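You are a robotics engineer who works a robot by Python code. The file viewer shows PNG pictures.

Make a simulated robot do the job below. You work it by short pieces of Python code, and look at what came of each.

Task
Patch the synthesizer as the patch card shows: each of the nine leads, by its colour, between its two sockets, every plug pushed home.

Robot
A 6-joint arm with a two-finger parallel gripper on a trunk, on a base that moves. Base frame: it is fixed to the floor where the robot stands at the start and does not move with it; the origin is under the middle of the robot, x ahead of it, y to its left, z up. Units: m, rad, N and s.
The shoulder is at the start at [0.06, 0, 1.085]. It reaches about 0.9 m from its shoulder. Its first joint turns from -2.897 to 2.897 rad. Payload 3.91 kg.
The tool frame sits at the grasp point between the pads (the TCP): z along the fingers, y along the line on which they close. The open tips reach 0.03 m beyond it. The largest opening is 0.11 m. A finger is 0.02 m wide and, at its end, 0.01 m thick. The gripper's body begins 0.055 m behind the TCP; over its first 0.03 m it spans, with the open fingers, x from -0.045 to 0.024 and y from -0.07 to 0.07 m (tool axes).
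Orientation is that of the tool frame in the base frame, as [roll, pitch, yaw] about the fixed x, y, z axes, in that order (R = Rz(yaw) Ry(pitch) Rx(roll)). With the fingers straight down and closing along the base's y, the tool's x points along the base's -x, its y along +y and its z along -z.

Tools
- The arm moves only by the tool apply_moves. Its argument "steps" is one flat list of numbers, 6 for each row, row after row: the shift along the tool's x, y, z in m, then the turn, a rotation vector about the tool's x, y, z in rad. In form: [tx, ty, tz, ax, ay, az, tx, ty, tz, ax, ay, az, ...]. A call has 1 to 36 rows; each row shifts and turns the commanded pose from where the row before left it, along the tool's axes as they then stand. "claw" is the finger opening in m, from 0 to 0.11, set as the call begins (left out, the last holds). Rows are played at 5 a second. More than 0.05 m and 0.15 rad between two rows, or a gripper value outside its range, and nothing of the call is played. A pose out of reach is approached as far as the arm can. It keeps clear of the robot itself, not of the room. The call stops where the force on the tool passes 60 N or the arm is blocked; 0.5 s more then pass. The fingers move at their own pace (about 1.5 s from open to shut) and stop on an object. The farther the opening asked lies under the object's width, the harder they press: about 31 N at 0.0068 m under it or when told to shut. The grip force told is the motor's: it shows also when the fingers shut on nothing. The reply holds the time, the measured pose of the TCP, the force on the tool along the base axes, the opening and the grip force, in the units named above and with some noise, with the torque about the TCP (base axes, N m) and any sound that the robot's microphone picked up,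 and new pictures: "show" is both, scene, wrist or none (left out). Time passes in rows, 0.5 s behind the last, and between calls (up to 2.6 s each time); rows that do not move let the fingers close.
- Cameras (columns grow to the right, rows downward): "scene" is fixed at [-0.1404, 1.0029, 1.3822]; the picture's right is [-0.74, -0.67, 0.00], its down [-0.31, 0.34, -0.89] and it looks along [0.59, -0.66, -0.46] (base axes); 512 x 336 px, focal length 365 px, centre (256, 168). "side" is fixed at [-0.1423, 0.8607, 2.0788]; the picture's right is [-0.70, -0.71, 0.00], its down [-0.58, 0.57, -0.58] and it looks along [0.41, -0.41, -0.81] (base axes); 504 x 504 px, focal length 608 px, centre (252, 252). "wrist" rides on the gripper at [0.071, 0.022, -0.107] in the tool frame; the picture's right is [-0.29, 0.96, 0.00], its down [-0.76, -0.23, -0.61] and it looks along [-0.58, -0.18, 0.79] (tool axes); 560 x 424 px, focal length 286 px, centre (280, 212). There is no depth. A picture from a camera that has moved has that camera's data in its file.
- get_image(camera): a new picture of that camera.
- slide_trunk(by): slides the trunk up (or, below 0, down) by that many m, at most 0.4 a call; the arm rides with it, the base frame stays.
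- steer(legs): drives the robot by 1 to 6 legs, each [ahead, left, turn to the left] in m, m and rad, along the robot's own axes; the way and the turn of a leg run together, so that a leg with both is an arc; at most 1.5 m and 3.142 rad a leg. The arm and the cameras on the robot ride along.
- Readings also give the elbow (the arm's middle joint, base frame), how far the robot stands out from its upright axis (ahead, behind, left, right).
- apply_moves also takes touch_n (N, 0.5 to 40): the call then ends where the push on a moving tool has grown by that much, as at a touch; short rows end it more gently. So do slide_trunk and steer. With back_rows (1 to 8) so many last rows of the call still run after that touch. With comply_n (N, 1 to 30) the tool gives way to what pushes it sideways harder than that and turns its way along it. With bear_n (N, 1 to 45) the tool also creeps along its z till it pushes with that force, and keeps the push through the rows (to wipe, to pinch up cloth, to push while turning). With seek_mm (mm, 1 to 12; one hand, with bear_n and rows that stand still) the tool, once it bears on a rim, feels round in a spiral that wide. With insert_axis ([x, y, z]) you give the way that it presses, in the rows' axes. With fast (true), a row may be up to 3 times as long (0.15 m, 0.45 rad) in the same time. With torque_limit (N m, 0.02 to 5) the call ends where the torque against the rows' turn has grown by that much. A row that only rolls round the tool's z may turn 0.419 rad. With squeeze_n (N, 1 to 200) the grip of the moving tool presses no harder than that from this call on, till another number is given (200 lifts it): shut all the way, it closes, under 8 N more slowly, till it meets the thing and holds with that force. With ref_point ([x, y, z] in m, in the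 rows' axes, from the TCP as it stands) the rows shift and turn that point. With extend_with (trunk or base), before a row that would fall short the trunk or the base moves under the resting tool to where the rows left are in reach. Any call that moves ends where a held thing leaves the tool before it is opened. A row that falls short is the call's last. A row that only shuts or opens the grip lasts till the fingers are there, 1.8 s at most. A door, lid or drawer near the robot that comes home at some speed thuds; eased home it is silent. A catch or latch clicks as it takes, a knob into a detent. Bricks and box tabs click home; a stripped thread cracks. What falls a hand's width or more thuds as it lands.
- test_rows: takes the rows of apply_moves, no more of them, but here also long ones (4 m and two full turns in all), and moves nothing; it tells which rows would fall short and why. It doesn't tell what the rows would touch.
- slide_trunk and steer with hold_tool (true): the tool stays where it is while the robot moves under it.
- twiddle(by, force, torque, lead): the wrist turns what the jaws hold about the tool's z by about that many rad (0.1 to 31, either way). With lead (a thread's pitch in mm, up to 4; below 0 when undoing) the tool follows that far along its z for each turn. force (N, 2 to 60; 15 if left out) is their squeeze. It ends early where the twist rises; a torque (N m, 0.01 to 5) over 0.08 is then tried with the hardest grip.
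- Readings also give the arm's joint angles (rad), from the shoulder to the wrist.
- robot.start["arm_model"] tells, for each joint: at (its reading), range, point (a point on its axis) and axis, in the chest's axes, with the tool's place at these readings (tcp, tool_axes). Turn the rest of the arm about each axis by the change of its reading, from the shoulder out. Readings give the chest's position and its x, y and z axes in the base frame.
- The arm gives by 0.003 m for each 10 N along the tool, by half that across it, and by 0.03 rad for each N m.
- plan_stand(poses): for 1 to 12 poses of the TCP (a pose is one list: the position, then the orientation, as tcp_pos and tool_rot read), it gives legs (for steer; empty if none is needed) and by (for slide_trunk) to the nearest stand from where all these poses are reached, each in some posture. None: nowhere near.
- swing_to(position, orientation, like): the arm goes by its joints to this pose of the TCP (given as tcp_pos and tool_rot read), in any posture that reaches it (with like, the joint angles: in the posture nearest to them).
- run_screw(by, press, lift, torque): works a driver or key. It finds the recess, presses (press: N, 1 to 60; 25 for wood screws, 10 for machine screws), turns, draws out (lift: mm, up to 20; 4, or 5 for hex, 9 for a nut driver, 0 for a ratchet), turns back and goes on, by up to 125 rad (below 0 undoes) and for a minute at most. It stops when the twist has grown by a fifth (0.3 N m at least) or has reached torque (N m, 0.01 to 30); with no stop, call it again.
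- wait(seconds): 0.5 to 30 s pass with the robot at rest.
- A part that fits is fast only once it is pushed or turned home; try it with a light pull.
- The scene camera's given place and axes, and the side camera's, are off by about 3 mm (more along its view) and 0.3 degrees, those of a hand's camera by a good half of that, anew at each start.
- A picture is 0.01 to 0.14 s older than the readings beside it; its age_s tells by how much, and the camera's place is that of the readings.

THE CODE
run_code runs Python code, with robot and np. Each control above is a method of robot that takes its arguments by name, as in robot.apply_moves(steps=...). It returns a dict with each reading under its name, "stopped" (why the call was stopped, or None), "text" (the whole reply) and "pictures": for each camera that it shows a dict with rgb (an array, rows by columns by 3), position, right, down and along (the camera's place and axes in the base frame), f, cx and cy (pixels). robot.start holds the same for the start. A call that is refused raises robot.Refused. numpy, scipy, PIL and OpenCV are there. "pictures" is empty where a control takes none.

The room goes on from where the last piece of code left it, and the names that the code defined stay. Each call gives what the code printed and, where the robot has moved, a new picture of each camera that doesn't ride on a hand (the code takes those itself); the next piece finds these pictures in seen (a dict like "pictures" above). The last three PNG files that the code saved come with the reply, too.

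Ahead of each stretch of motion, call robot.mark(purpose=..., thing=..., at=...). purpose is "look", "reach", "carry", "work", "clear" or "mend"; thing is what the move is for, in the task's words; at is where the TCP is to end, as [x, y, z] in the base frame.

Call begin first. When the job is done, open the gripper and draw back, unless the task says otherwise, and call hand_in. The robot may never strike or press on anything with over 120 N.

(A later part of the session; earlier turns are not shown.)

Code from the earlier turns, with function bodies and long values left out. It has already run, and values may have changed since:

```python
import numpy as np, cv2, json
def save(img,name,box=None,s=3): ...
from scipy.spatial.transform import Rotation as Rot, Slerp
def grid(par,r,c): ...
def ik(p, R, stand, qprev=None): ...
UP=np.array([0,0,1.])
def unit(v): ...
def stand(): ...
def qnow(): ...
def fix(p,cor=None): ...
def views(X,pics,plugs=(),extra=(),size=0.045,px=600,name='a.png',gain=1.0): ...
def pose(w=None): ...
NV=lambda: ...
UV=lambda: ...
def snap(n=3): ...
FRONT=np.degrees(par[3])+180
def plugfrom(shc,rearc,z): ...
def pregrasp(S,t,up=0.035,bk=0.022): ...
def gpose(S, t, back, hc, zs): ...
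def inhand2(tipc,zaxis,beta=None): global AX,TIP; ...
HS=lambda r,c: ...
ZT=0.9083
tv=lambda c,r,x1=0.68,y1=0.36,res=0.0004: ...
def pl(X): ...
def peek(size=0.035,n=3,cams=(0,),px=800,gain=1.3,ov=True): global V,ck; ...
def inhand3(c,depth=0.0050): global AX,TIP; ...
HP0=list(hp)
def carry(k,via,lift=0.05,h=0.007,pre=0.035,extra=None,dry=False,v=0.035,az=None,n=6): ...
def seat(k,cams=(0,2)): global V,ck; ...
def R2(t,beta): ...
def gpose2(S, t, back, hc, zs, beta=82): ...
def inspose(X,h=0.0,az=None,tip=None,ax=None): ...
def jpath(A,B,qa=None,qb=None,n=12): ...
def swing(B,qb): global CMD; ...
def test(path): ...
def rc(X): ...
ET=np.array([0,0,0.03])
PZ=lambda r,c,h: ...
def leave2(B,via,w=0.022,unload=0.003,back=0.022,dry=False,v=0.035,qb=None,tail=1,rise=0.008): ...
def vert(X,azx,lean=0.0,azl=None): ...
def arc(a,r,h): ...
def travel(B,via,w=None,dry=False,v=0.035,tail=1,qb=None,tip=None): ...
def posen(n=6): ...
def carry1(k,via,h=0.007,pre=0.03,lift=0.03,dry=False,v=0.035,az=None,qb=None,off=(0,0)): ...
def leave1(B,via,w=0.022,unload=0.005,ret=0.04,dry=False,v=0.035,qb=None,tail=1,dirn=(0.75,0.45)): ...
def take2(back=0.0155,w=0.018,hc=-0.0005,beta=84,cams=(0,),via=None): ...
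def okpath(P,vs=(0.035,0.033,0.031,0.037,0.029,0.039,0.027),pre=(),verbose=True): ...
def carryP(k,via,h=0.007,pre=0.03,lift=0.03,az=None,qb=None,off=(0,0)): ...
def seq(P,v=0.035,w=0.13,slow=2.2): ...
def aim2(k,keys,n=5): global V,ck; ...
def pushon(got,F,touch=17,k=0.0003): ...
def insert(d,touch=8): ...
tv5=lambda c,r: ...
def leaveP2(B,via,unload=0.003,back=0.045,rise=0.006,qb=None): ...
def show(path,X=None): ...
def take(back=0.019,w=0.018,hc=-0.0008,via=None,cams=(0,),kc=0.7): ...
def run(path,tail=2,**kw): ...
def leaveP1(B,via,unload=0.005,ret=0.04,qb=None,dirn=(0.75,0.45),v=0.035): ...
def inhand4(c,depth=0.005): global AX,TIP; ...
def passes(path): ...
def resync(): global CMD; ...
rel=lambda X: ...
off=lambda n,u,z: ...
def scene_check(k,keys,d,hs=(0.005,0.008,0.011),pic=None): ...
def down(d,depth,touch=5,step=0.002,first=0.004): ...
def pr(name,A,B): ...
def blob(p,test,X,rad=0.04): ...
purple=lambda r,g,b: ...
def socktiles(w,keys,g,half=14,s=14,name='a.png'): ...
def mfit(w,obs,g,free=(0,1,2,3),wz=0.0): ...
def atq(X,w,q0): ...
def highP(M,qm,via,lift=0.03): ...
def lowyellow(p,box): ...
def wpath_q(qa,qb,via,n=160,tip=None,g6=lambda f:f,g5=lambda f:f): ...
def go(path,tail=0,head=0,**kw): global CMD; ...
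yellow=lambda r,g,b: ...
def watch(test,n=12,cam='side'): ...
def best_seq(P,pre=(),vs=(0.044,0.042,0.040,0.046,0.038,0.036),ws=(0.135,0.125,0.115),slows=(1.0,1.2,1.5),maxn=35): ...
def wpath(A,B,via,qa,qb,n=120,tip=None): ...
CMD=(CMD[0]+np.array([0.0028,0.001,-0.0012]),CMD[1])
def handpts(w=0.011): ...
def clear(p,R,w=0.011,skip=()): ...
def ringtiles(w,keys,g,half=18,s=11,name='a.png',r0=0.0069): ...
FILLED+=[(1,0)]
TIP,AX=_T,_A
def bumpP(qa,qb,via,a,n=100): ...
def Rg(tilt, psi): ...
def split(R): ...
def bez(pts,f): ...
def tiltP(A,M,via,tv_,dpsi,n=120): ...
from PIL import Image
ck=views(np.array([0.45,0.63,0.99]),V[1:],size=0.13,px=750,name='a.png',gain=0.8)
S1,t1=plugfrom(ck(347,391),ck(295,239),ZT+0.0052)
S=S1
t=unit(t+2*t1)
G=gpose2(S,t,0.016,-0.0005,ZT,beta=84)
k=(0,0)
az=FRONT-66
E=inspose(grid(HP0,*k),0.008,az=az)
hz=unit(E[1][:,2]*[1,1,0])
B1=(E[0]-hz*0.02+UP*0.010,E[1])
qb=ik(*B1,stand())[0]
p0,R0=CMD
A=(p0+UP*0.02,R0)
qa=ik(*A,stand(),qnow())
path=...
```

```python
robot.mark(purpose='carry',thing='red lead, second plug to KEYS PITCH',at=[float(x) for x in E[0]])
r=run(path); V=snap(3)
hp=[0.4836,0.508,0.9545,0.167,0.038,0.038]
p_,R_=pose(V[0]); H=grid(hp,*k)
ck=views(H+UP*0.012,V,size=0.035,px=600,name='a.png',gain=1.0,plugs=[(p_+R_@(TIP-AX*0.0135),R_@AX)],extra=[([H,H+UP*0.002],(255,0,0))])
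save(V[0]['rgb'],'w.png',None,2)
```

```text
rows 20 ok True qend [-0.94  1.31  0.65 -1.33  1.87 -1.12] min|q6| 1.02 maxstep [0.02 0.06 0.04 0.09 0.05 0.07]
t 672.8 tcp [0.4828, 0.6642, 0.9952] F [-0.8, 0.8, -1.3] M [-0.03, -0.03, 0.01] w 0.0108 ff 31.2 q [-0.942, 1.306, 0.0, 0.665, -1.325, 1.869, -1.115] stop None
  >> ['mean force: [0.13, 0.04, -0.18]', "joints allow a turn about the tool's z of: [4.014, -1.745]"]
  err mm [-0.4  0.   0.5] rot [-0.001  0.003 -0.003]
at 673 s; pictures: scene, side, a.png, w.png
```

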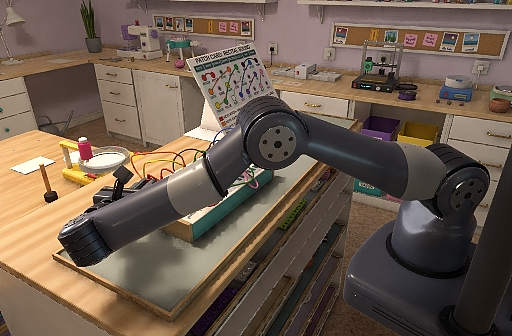

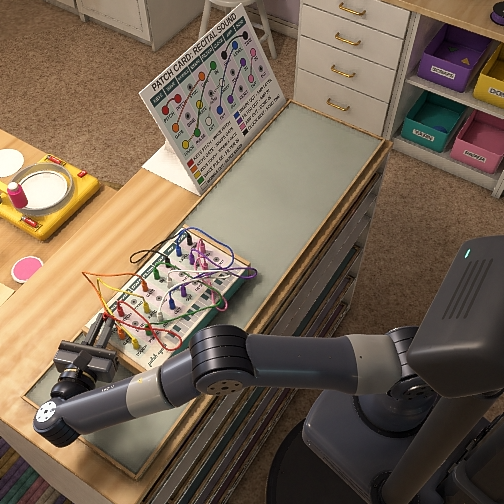

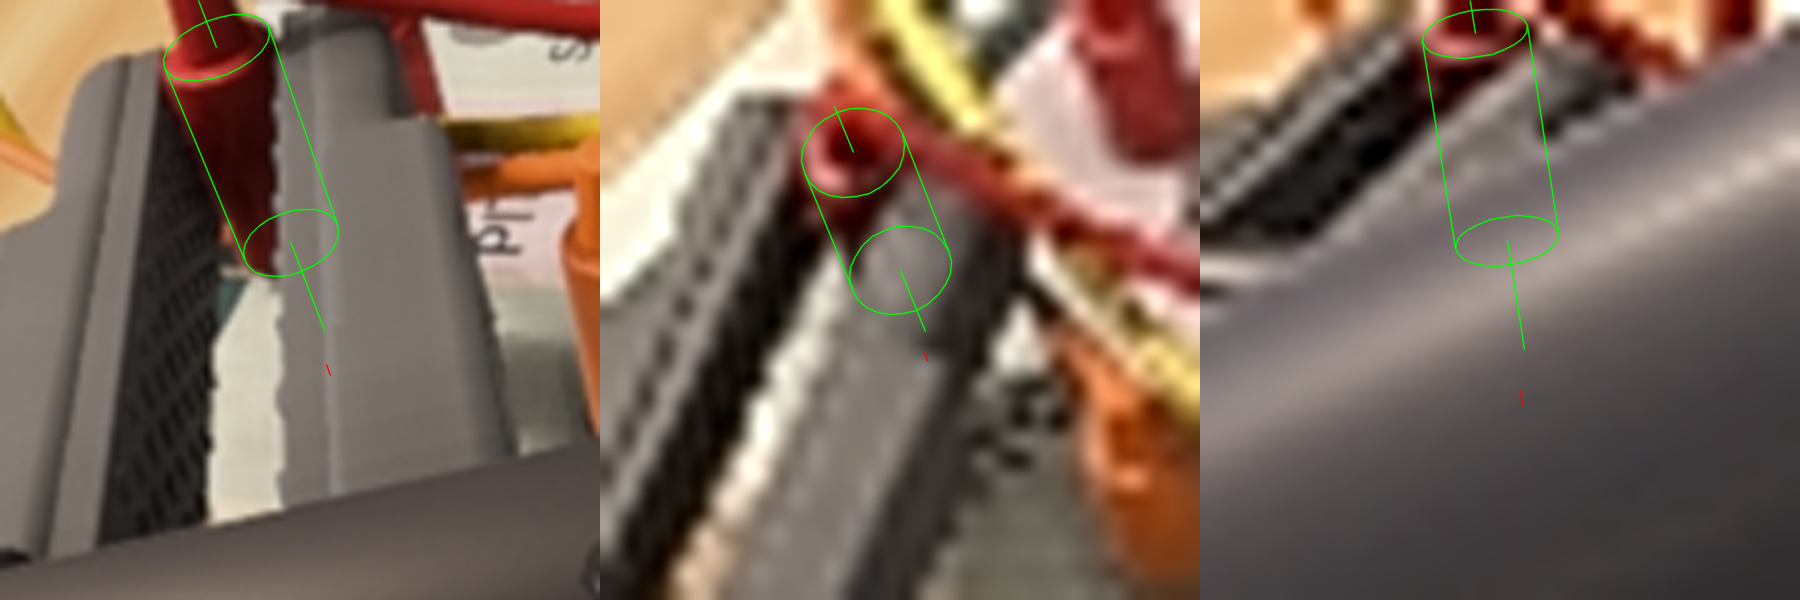

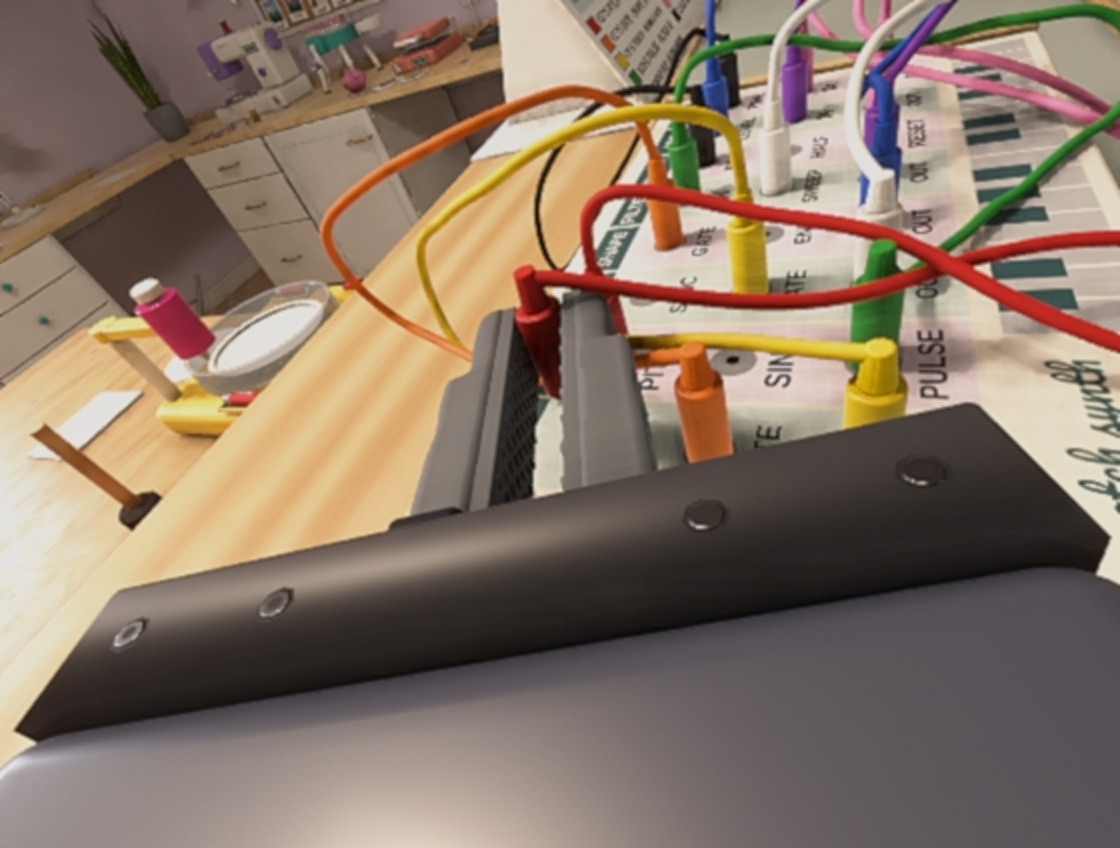

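```python
px=ringtiles(V[0],[(1,1),(0,2),(1,3),(0,3),(1,5)],hp,half=16,s=11,name='t.png')
p_,R_=pose(V[0]); print('prior hole-tip',np.round((lambda d:[d@NV()*1e3,d@UV()*1e3,d[2]*1e3])(grid(hp,*k)-p_-R_@TIP),2))
```

```text
prior hole-tip [ 1.14  0.45 -7.93]
at 673 s; pictures: t.png
```

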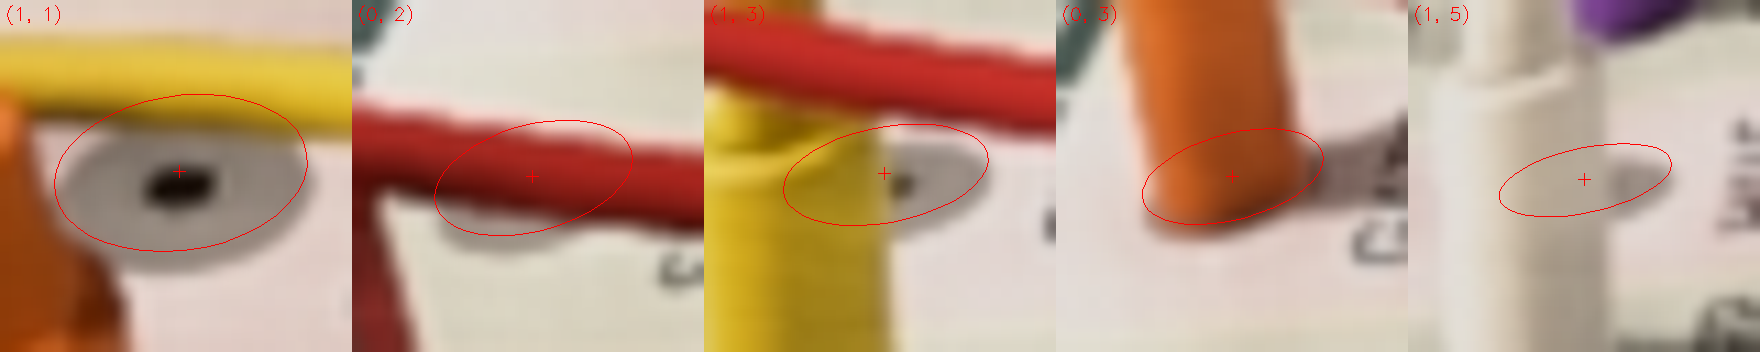

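```python
obs=[((1,1),px(182,190)),((0,2),px(536,193)),((1,3),px(887,187)),((0,3),px(1235,191)),((1,5),px(1585,193))]
h1,d1=mfit(V[0],obs,hp); h2,d2=mfit(V[0],obs,[0.4836,0.508,0.9535,0.167,0.038,0.038],free=(0,1,3))
p_,R_=pose(V[0]); f=fix(V[1])
ex=[([grid(HP0,*kk),grid(HP0,*kk)+UP*0.001],(255,0,0)) for kk in [(1,1),(0,2),(1,3)]]
ck=views(grid(HP0,0.6,0.7)+UP*0.02,[V[1]],size=0.06,px=1000,name='a.png',gain=0.9,plugs=[(p_+R_@(TIP-AX*0.0135),R_@AX)]+[(grid(HP0,*kk)+UP*0.001,-UP) for kk in [(0,1),(1,0),(2,0),(1,2)]],extra=ex)
print('HP0 hole-tip',np.round((lambda d:[d@NV()*1e3,d@UV()*1e3,d[2]*1e3])(grid(HP0,*k)-p_-R_@TIP),2))
```

```text
[0.4833 0.5085 0.9536 0.1675] [ 0.1 -0.  -0.  -0.1 -0.   0.2 -0.1 -0.1  0.1 -0. ] hole-tip [ 0.89  1.01 -8.86] right -1.30
[0.4834 0.5084 0.9535 0.1674] [ 0.1 -0.1 -0.  -0.1 -0.1  0.2 -0.1 -0.1  0.1  0. ] hole-tip [ 0.92  0.91 -8.93] right -1.27
HP0 hole-tip [ 0.58 -0.04 -8.43]
at 673 s; pictures: a.png
```

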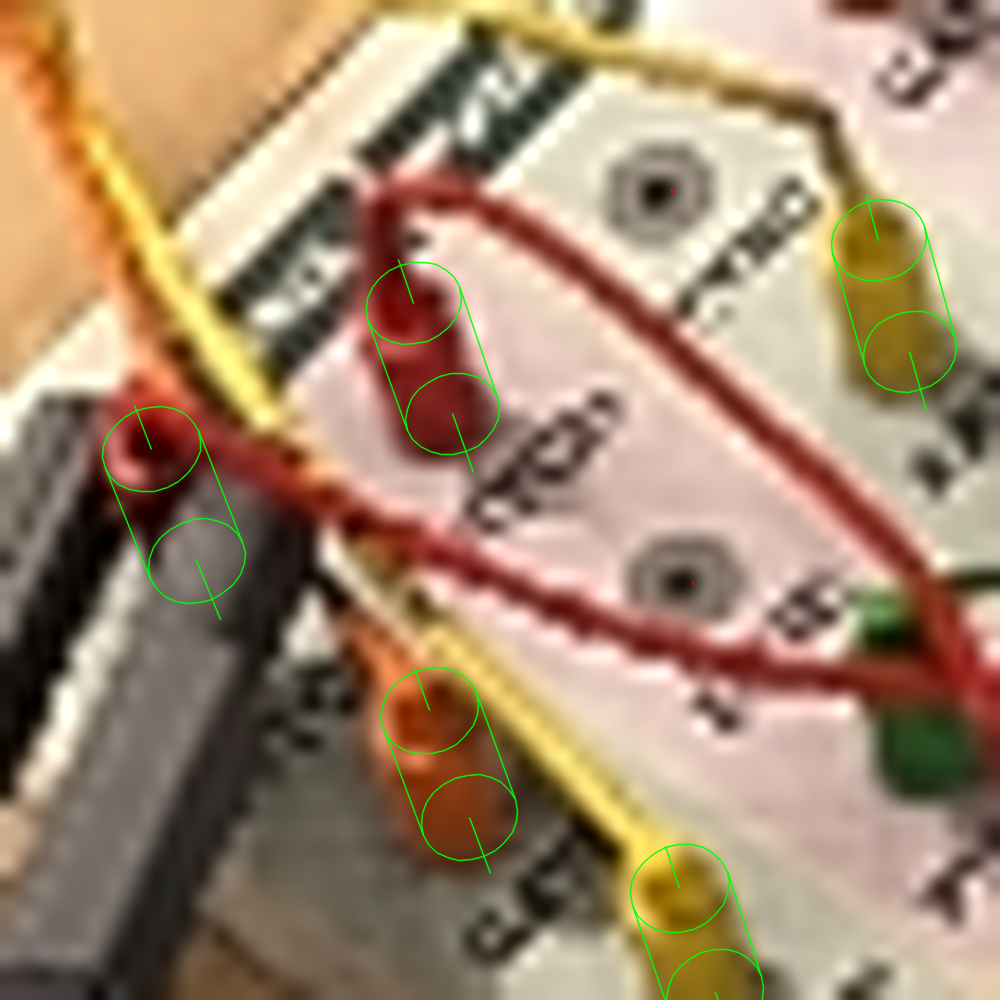

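```python
d=NV()*0.0011+UV()*0.0008-UP*0.0087
robot.mark(purpose='work',thing='red lead, push second plug home in KEYS PITCH',at=[float(x) for x in pose()[0]+d-UP*0.0145])
r,ok=insert(d,touch=9); print(ok, r['text'][-200:]); seat(k,cams=(0,1))
```

```text
rows 8 ok True qend [-0.94  1.34  0.65 -1.32  1.86 -1.1 ] min|q6| 1.86 maxstep [0.   0.01 0.01 0.   0.   0.01]
t 674.9 tcp [0.4859, 0.6669, 0.979] F [-0.7, -0.4, 5.4] M [-0.1, -0.06, -0.01] w 0.0108 ff 30.9 q [-0.942, 1.342, 0.0, 0.641, -1.325, 1.868, -1.101] stop None
  >> ["joints allow a turn about the tool's z of: [4.014, -1.92]"]
  err mm [1.1 0.7 2.5] rot [-0.002 -0.003 -0.004]
depth 6.0
rows 8 ok True qend [-0.94  1.36  0.64 -1.32  1.86 -1.08] min|q6| 1.86 maxstep [0.   0.   0.01 0.   0.01 0.  ]
t 677.3 tcp [0.485, 0.6652, 0.9725] F [0.4, -2.1, 3.0] M [-0.11, -0.04, -0.04] w 0.0108 ff 31.5 q [-0.944, 1.356, 0.0, 0.635, -1.33, 1.869, -1.086] stop stopped in row 8: the force on the tool changed by as much as was asked; the commanded pose now lies on the row's line, as far along as the tool got
  >> ["joints allow a turn about the tool's z of: [4.014, -1.92]", 'heard: snap', "stopped in row 8: the force on the tool changed by as much as was asked; the commanded pose now lies on the row's line, as far along as the tool got"]
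  err mm [0.2 1.1 9.3] rot [-0.007 -0.014 -0.005]
depth 13.2
True , 1.0, -0.0016], [0.0006, 0.0016, 1.0]]
heard: snap
stopped in row 8: the force on the tool changed by as much as was asked; the commanded pose now lies on the row's line, as far along as the tool got
at 677 s; pictures: scene, side, a.png
```

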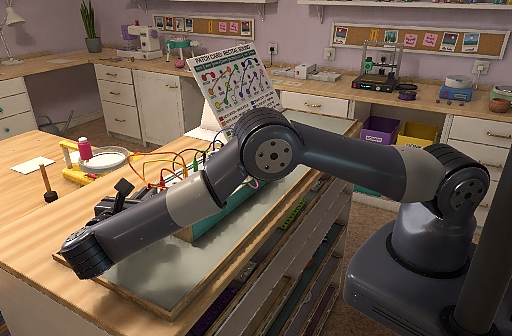

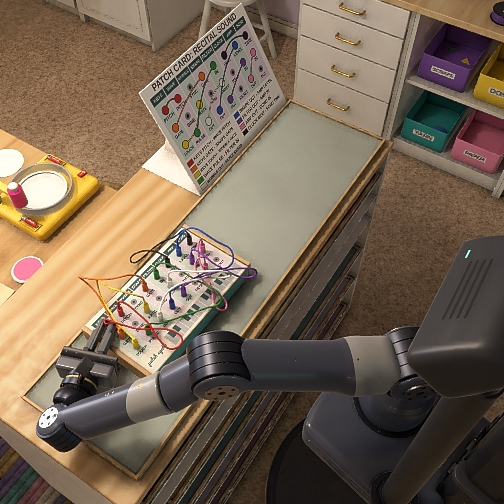

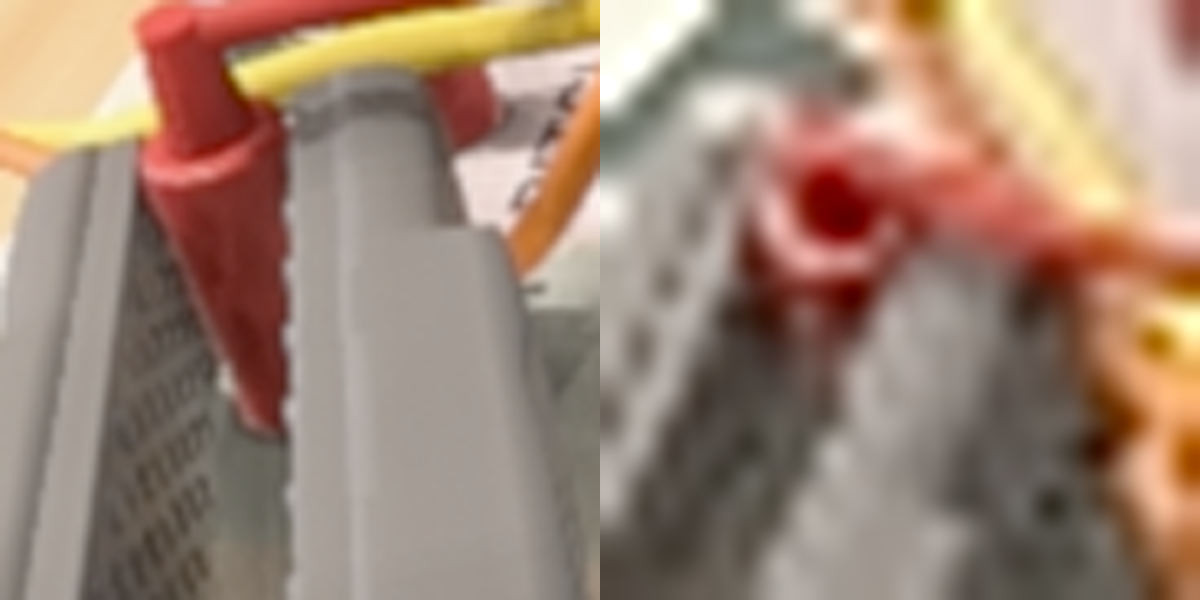

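```python
FILLED.append((0,0))
p0,R0=CMD; hz=unit(R0[:,2]*[1,1,0]); st_=stand()
A=(p0+UP*0.004-hz*0.024,R0); qa=ik(*A,st_,qnow()); print(np.round(qa,2))
Rf=Rot.from_rotvec(np.cross(hz,-UP)*np.radians(28)).as_matrix()@R0
Bf=(np.array([0.44,0.715,1.10]),Rf); qf=ik(*Bf,st_)[0]; print(np.round(qf,2),np.round(Rf[:,2],2))
a=A[0]+A[1]@ET
P=[(p0+(A[0]-p0)*f,R0) for f in np.linspace(0,1,6)[:-1]]+wpath(A,Bf,[a-hz*0.03+UP*0.03],qa,qf,tip=ET)
path=[CMD,(p0+UP*0.0005,R0),(p0+UP*0.001,R0)]+seq([(p+UP*0.001,R) for p,R in P],v=0.022)[1:]
show(path); print([clear(p,R,0.019,skip=((0,0),)) for p,R in path]); print([rc(p+R@ET).tolist() for p,R in path])
```

```text
[-0.98  1.38  0.57 -1.33  1.91 -1.13]
[-1.    1.09  0.48 -0.95  1.92 -1.32] [ 0.46 -0.7  -0.54]
rows 11 ok True qend [-1.    1.09  0.47 -0.95  1.93 -1.32] min|q6| 1.87 maxstep [0.02 0.05 0.05 0.07 0.02 0.04]
[[ 1.36  1.36  1.37  1.28  1.19  1.11]
 [-1.33 -1.33 -1.31 -1.17 -1.06 -0.97]
 [ 1.87  1.87  1.91  1.92  1.92  1.93]
 [-1.09 -1.09 -1.14 -1.21 -1.27 -1.32]]
[[-0.0, 0.1, 14.5], [-0.0, 0.1, 15.5], [0.3, -0.6, 23.6], [0.5, -1.0, 54.8], [0.8, -1.3, 89.7], [0.9, -1.4, 123.3]]
body low [-23, -22, -11, 35, 84, 129]
every row is in reach
[[3, 21, 8], [3, 22, 8], [4, 22, 8], [5, 24, 12], [12, 35, 12], [27, 58, 20], [44, 82, 30], [61, 106, 42], [79, 127, 58], [98, 145, 75], [114, 161, 90], [120, 167, 96]]
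[[-0.0, 0.1, 14.5], [-0.0, 0.1, 15.0], [-0.0, 0.1, 15.5], [0.1, -0.1, 17.1], [0.3, -0.6, 23.6], [0.4, -0.8, 38.4], [0.5, -1.0, 54.8], [0.6, -1.2, 71.9], [0.8, -1.3, 89.7], [0.9, -1.4, 107.7], [0.9, -1.4, 123.3], [1.0, -1.4, 129.8]]
at 677 s; pictures: scene, side
```

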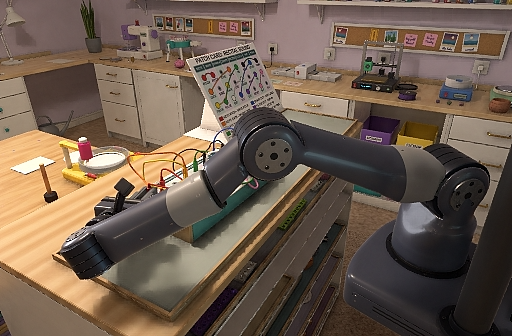

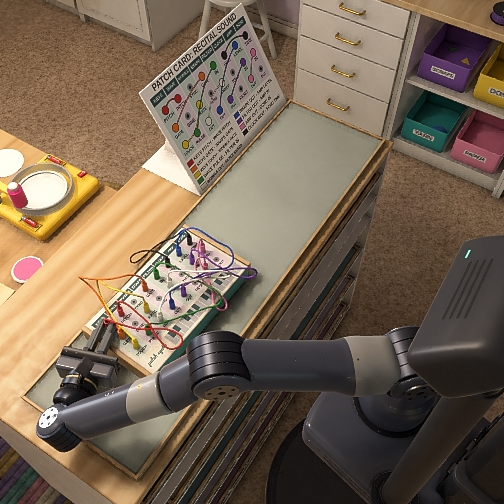

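```python
robot.mark(purpose='clear',thing='red lead, second plug',at=[float(x) for x in path[-1][0]])
r=go(path[:8],claw=0.019); Vm=snap(3)
print(clear(*pose(),0.07))
if r['stopped'] is None and np.linalg.norm(r['contact_force'])<4:
    r=go(path[7:],tail=2,claw=0.07)
V=snap(5)
save(Vm[0]['rgb'],'m.png',None,2); save(V[0]['rgb'],'w.png',None,2)
ck=views(grid(HP0,1,3.5)+UP*0.02,[V[1]],size=0.2,px=1100,name='a.png',gain=0.9)
```

```text
rows 7 ok True qend [-1.    1.24  0.5  -1.11  1.92 -1.24] min|q6| 1.87 maxstep [0.02 0.05 0.05 0.07 0.02 0.04]
t 679.4 tcp [0.4541, 0.708, 1.0372] F [0.1, 0.3, -0.2] M [-0.01, 0.01, 0.03] w 0.0185 ff 0.0 q [-0.995, 1.227, 0.0, 0.511, -1.094, 1.911, -1.243] stop None
  >> ["joints allow a turn about the tool's z of: [4.189, -1.745]"]
  err mm [-0.6 -1.2 -1. ] rot [0.007 0.015 0.003]
[60, 106, 34]
rows 4 ok True qend [-1.    1.09  0.48 -0.95  1.93 -1.32] min|q6| 1.91 maxstep [0.   0.04 0.02 0.05 0.01 0.03]
t 680.6 tcp [0.4435, 0.7127, 1.1012] F [0.4, 0.2, -0.2] M [0.02, -0.01, -0.01] w 0.0693 ff 0.0 q [-0.99, 1.087, 0.0, 0.483, -0.944, 1.915, -1.328] stop None
  >> ['mean force: [-0.04, -0.53, 0.44]', "joints allow a turn about the tool's z of: [4.189, -1.571]"]
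  err mm [ 3.2 -1.9 -0.3] rot [0.003 0.009 0.005]
at 681 s; pictures: scene, side, m.png, w.png, a.png
```

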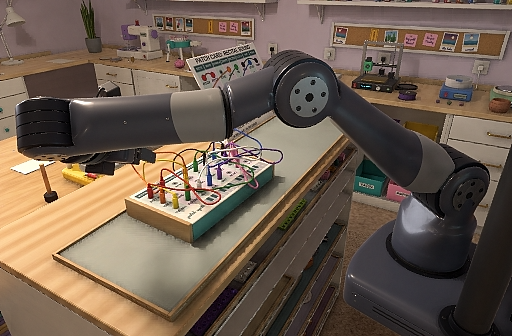

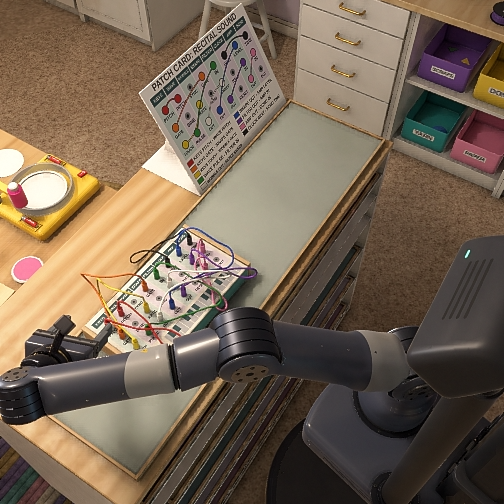

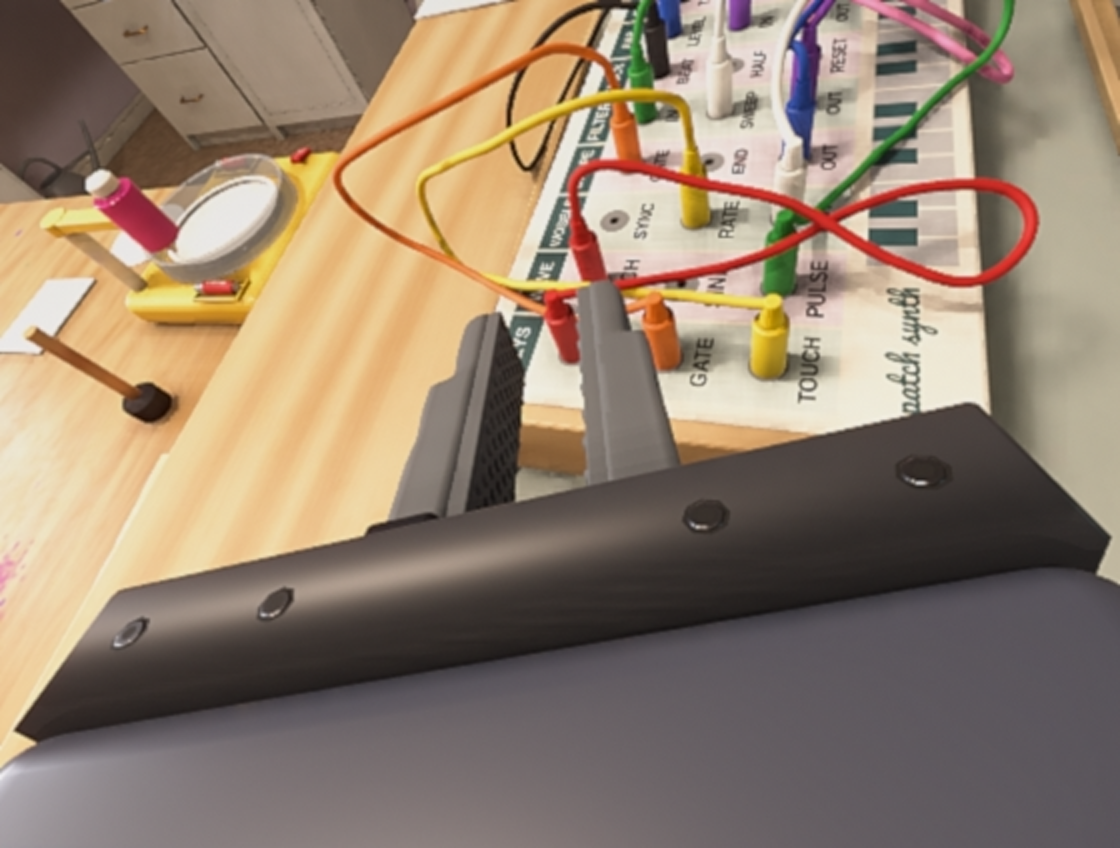

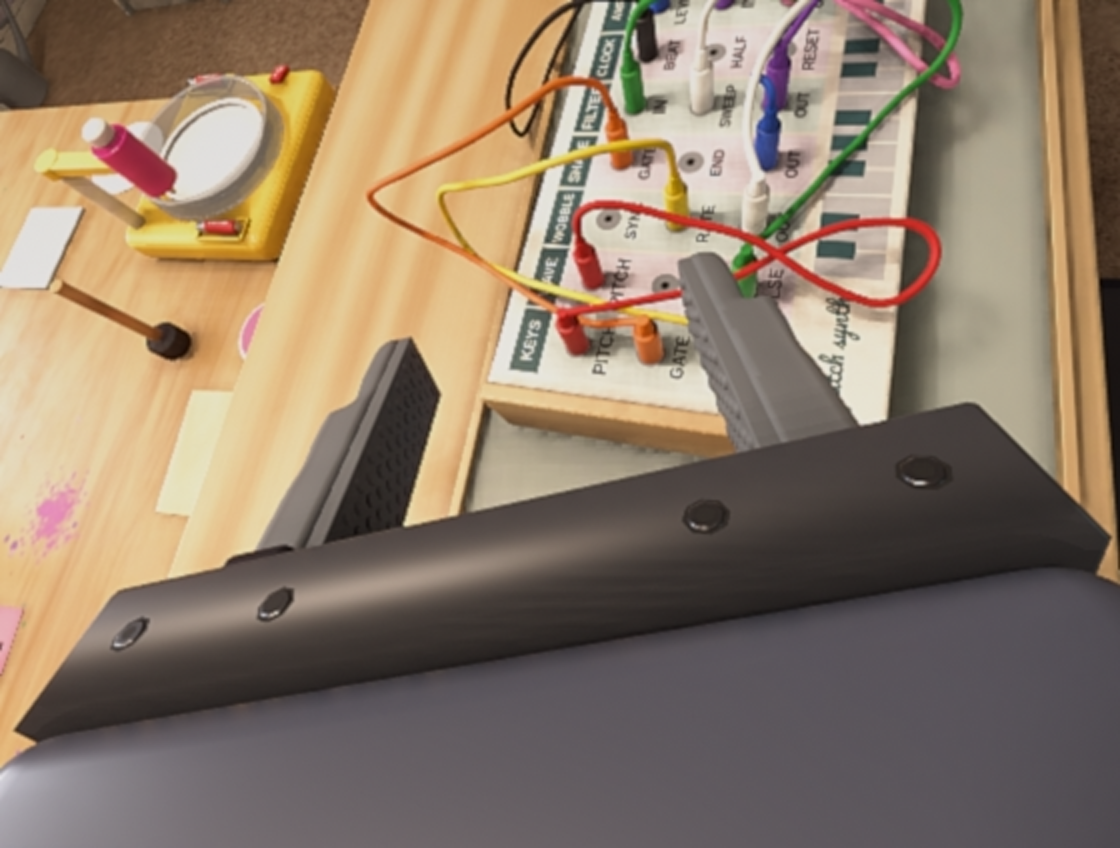

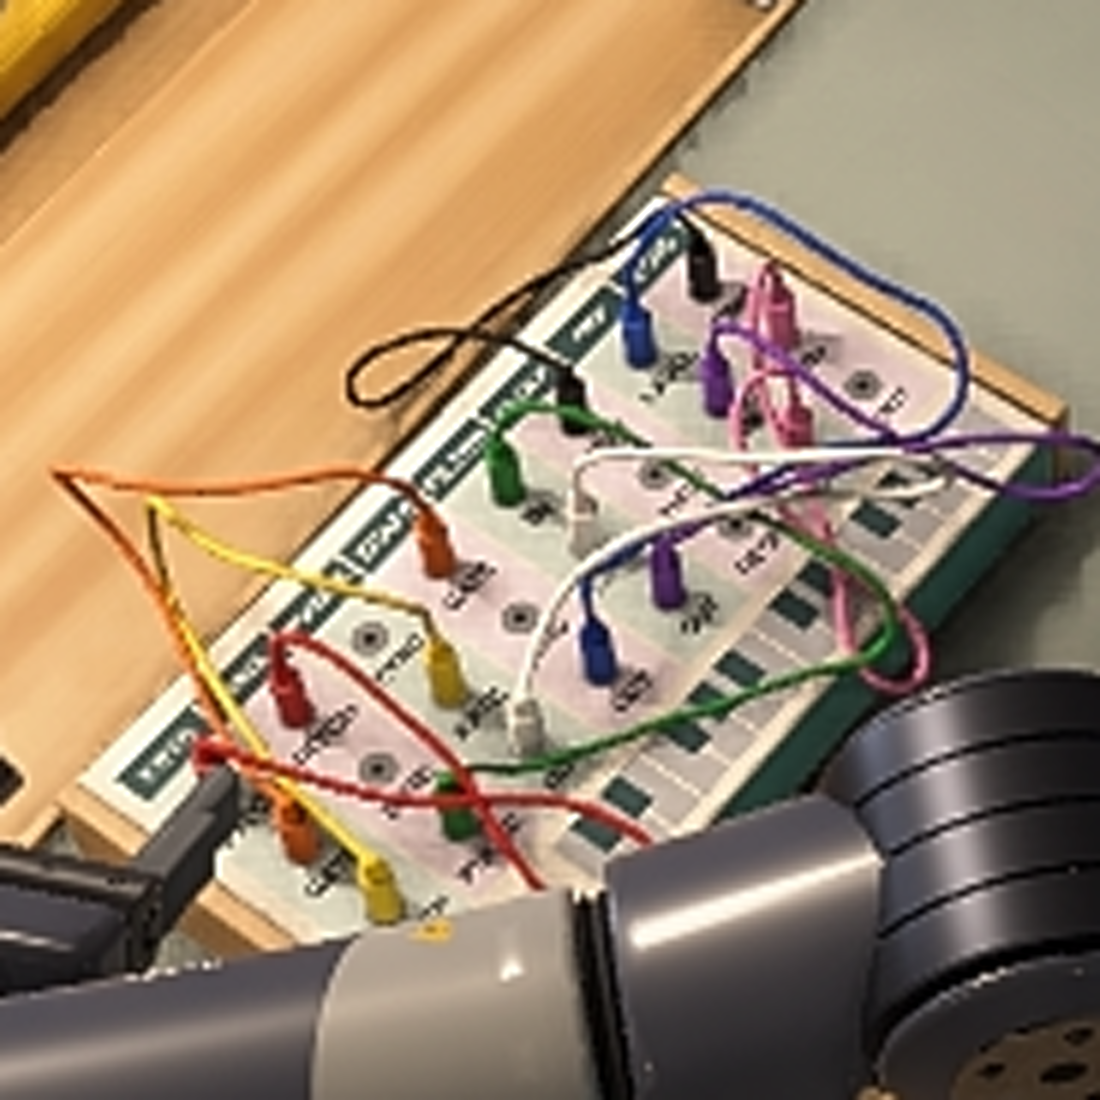

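```python
hq=[0.4836,0.5083,0.9538,0.167,0.038,0.038]
keys=[(0,0),(0,1),(0,3),(1,0),(1,2),(2,0),(0,4),(2,1),(0,6),(2,3),(1,6),(2,4),(1,4),(2,2),(1,7),(2,6),(0,5),(0,7)]
V=snap(8)
rows=[]
for ci in (1,2):
    tiles=[]
    for kk in keys:
        X=grid(hq,*kk)+UP*0.0005
        views(X+UP*0.016,[V[ci]],size=0.03,px=200,name='tmp.png',gain=0.85,plugs=[(X,-UP)])
        im=np.array(Image.open('tmp.png')); cv2.putText(im,str(kk),(3,14),0,0.5,(0,0,255),1); tiles.append(im)
    rows+= [np.hstack(tiles[:9]),np.hstack(tiles[9:])]
import os; os.remove('tmp.png')
Image.fromarray(np.vstack(rows)).save('t.png')
Image.fromarray(V[1]['rgb']).crop((130,0,300,200)).resize((1020,1200),Image.LANCZOS).save('c.png')
```

```text
at 681 s; pictures: t.png, c.png
```

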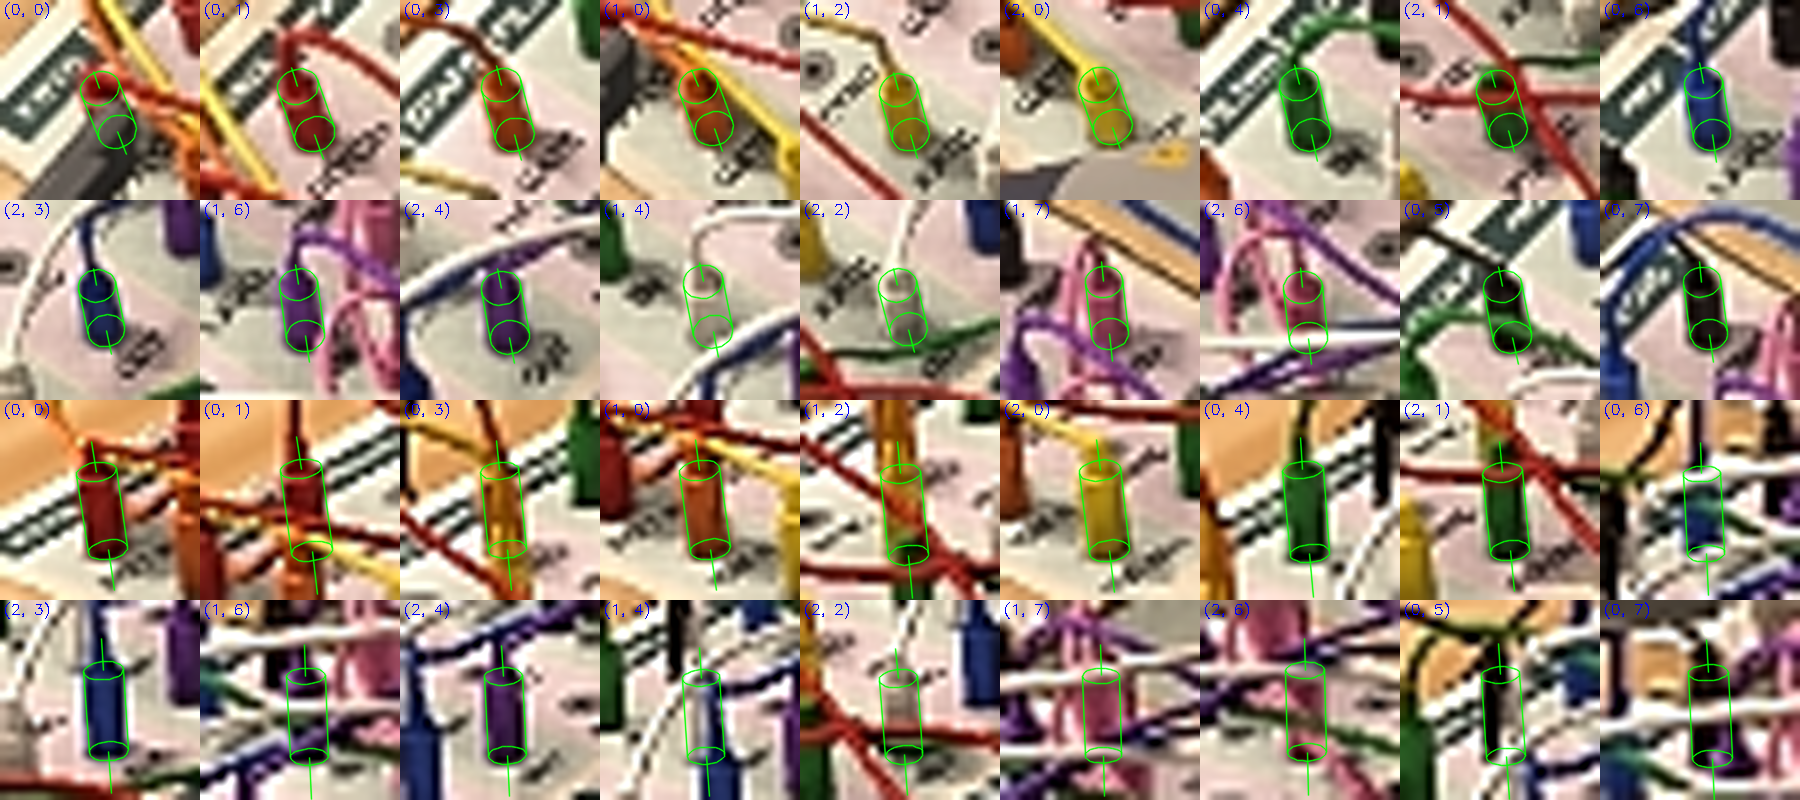

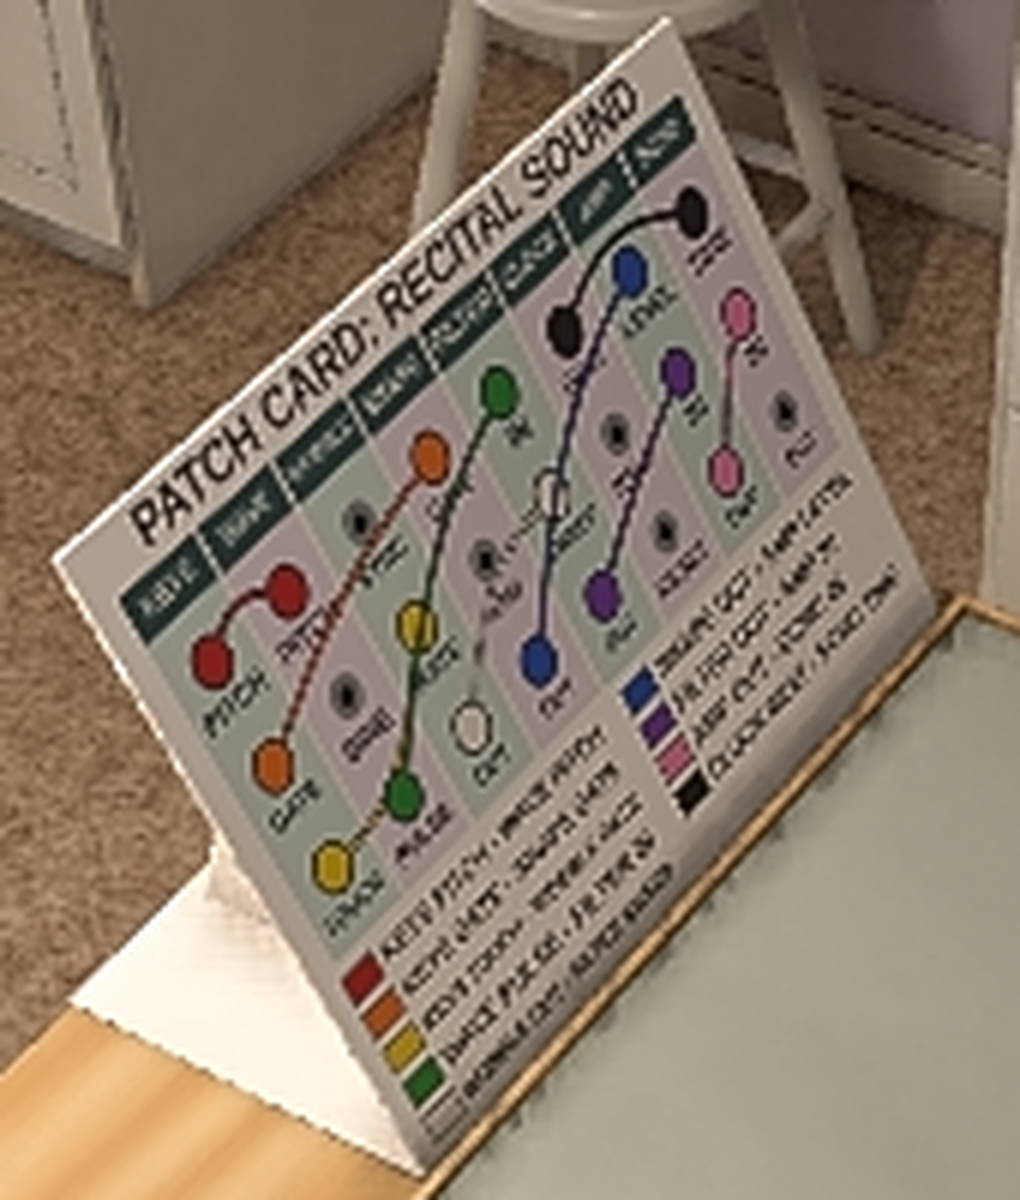

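Request:
hand_in()

```text
Handed in.
```

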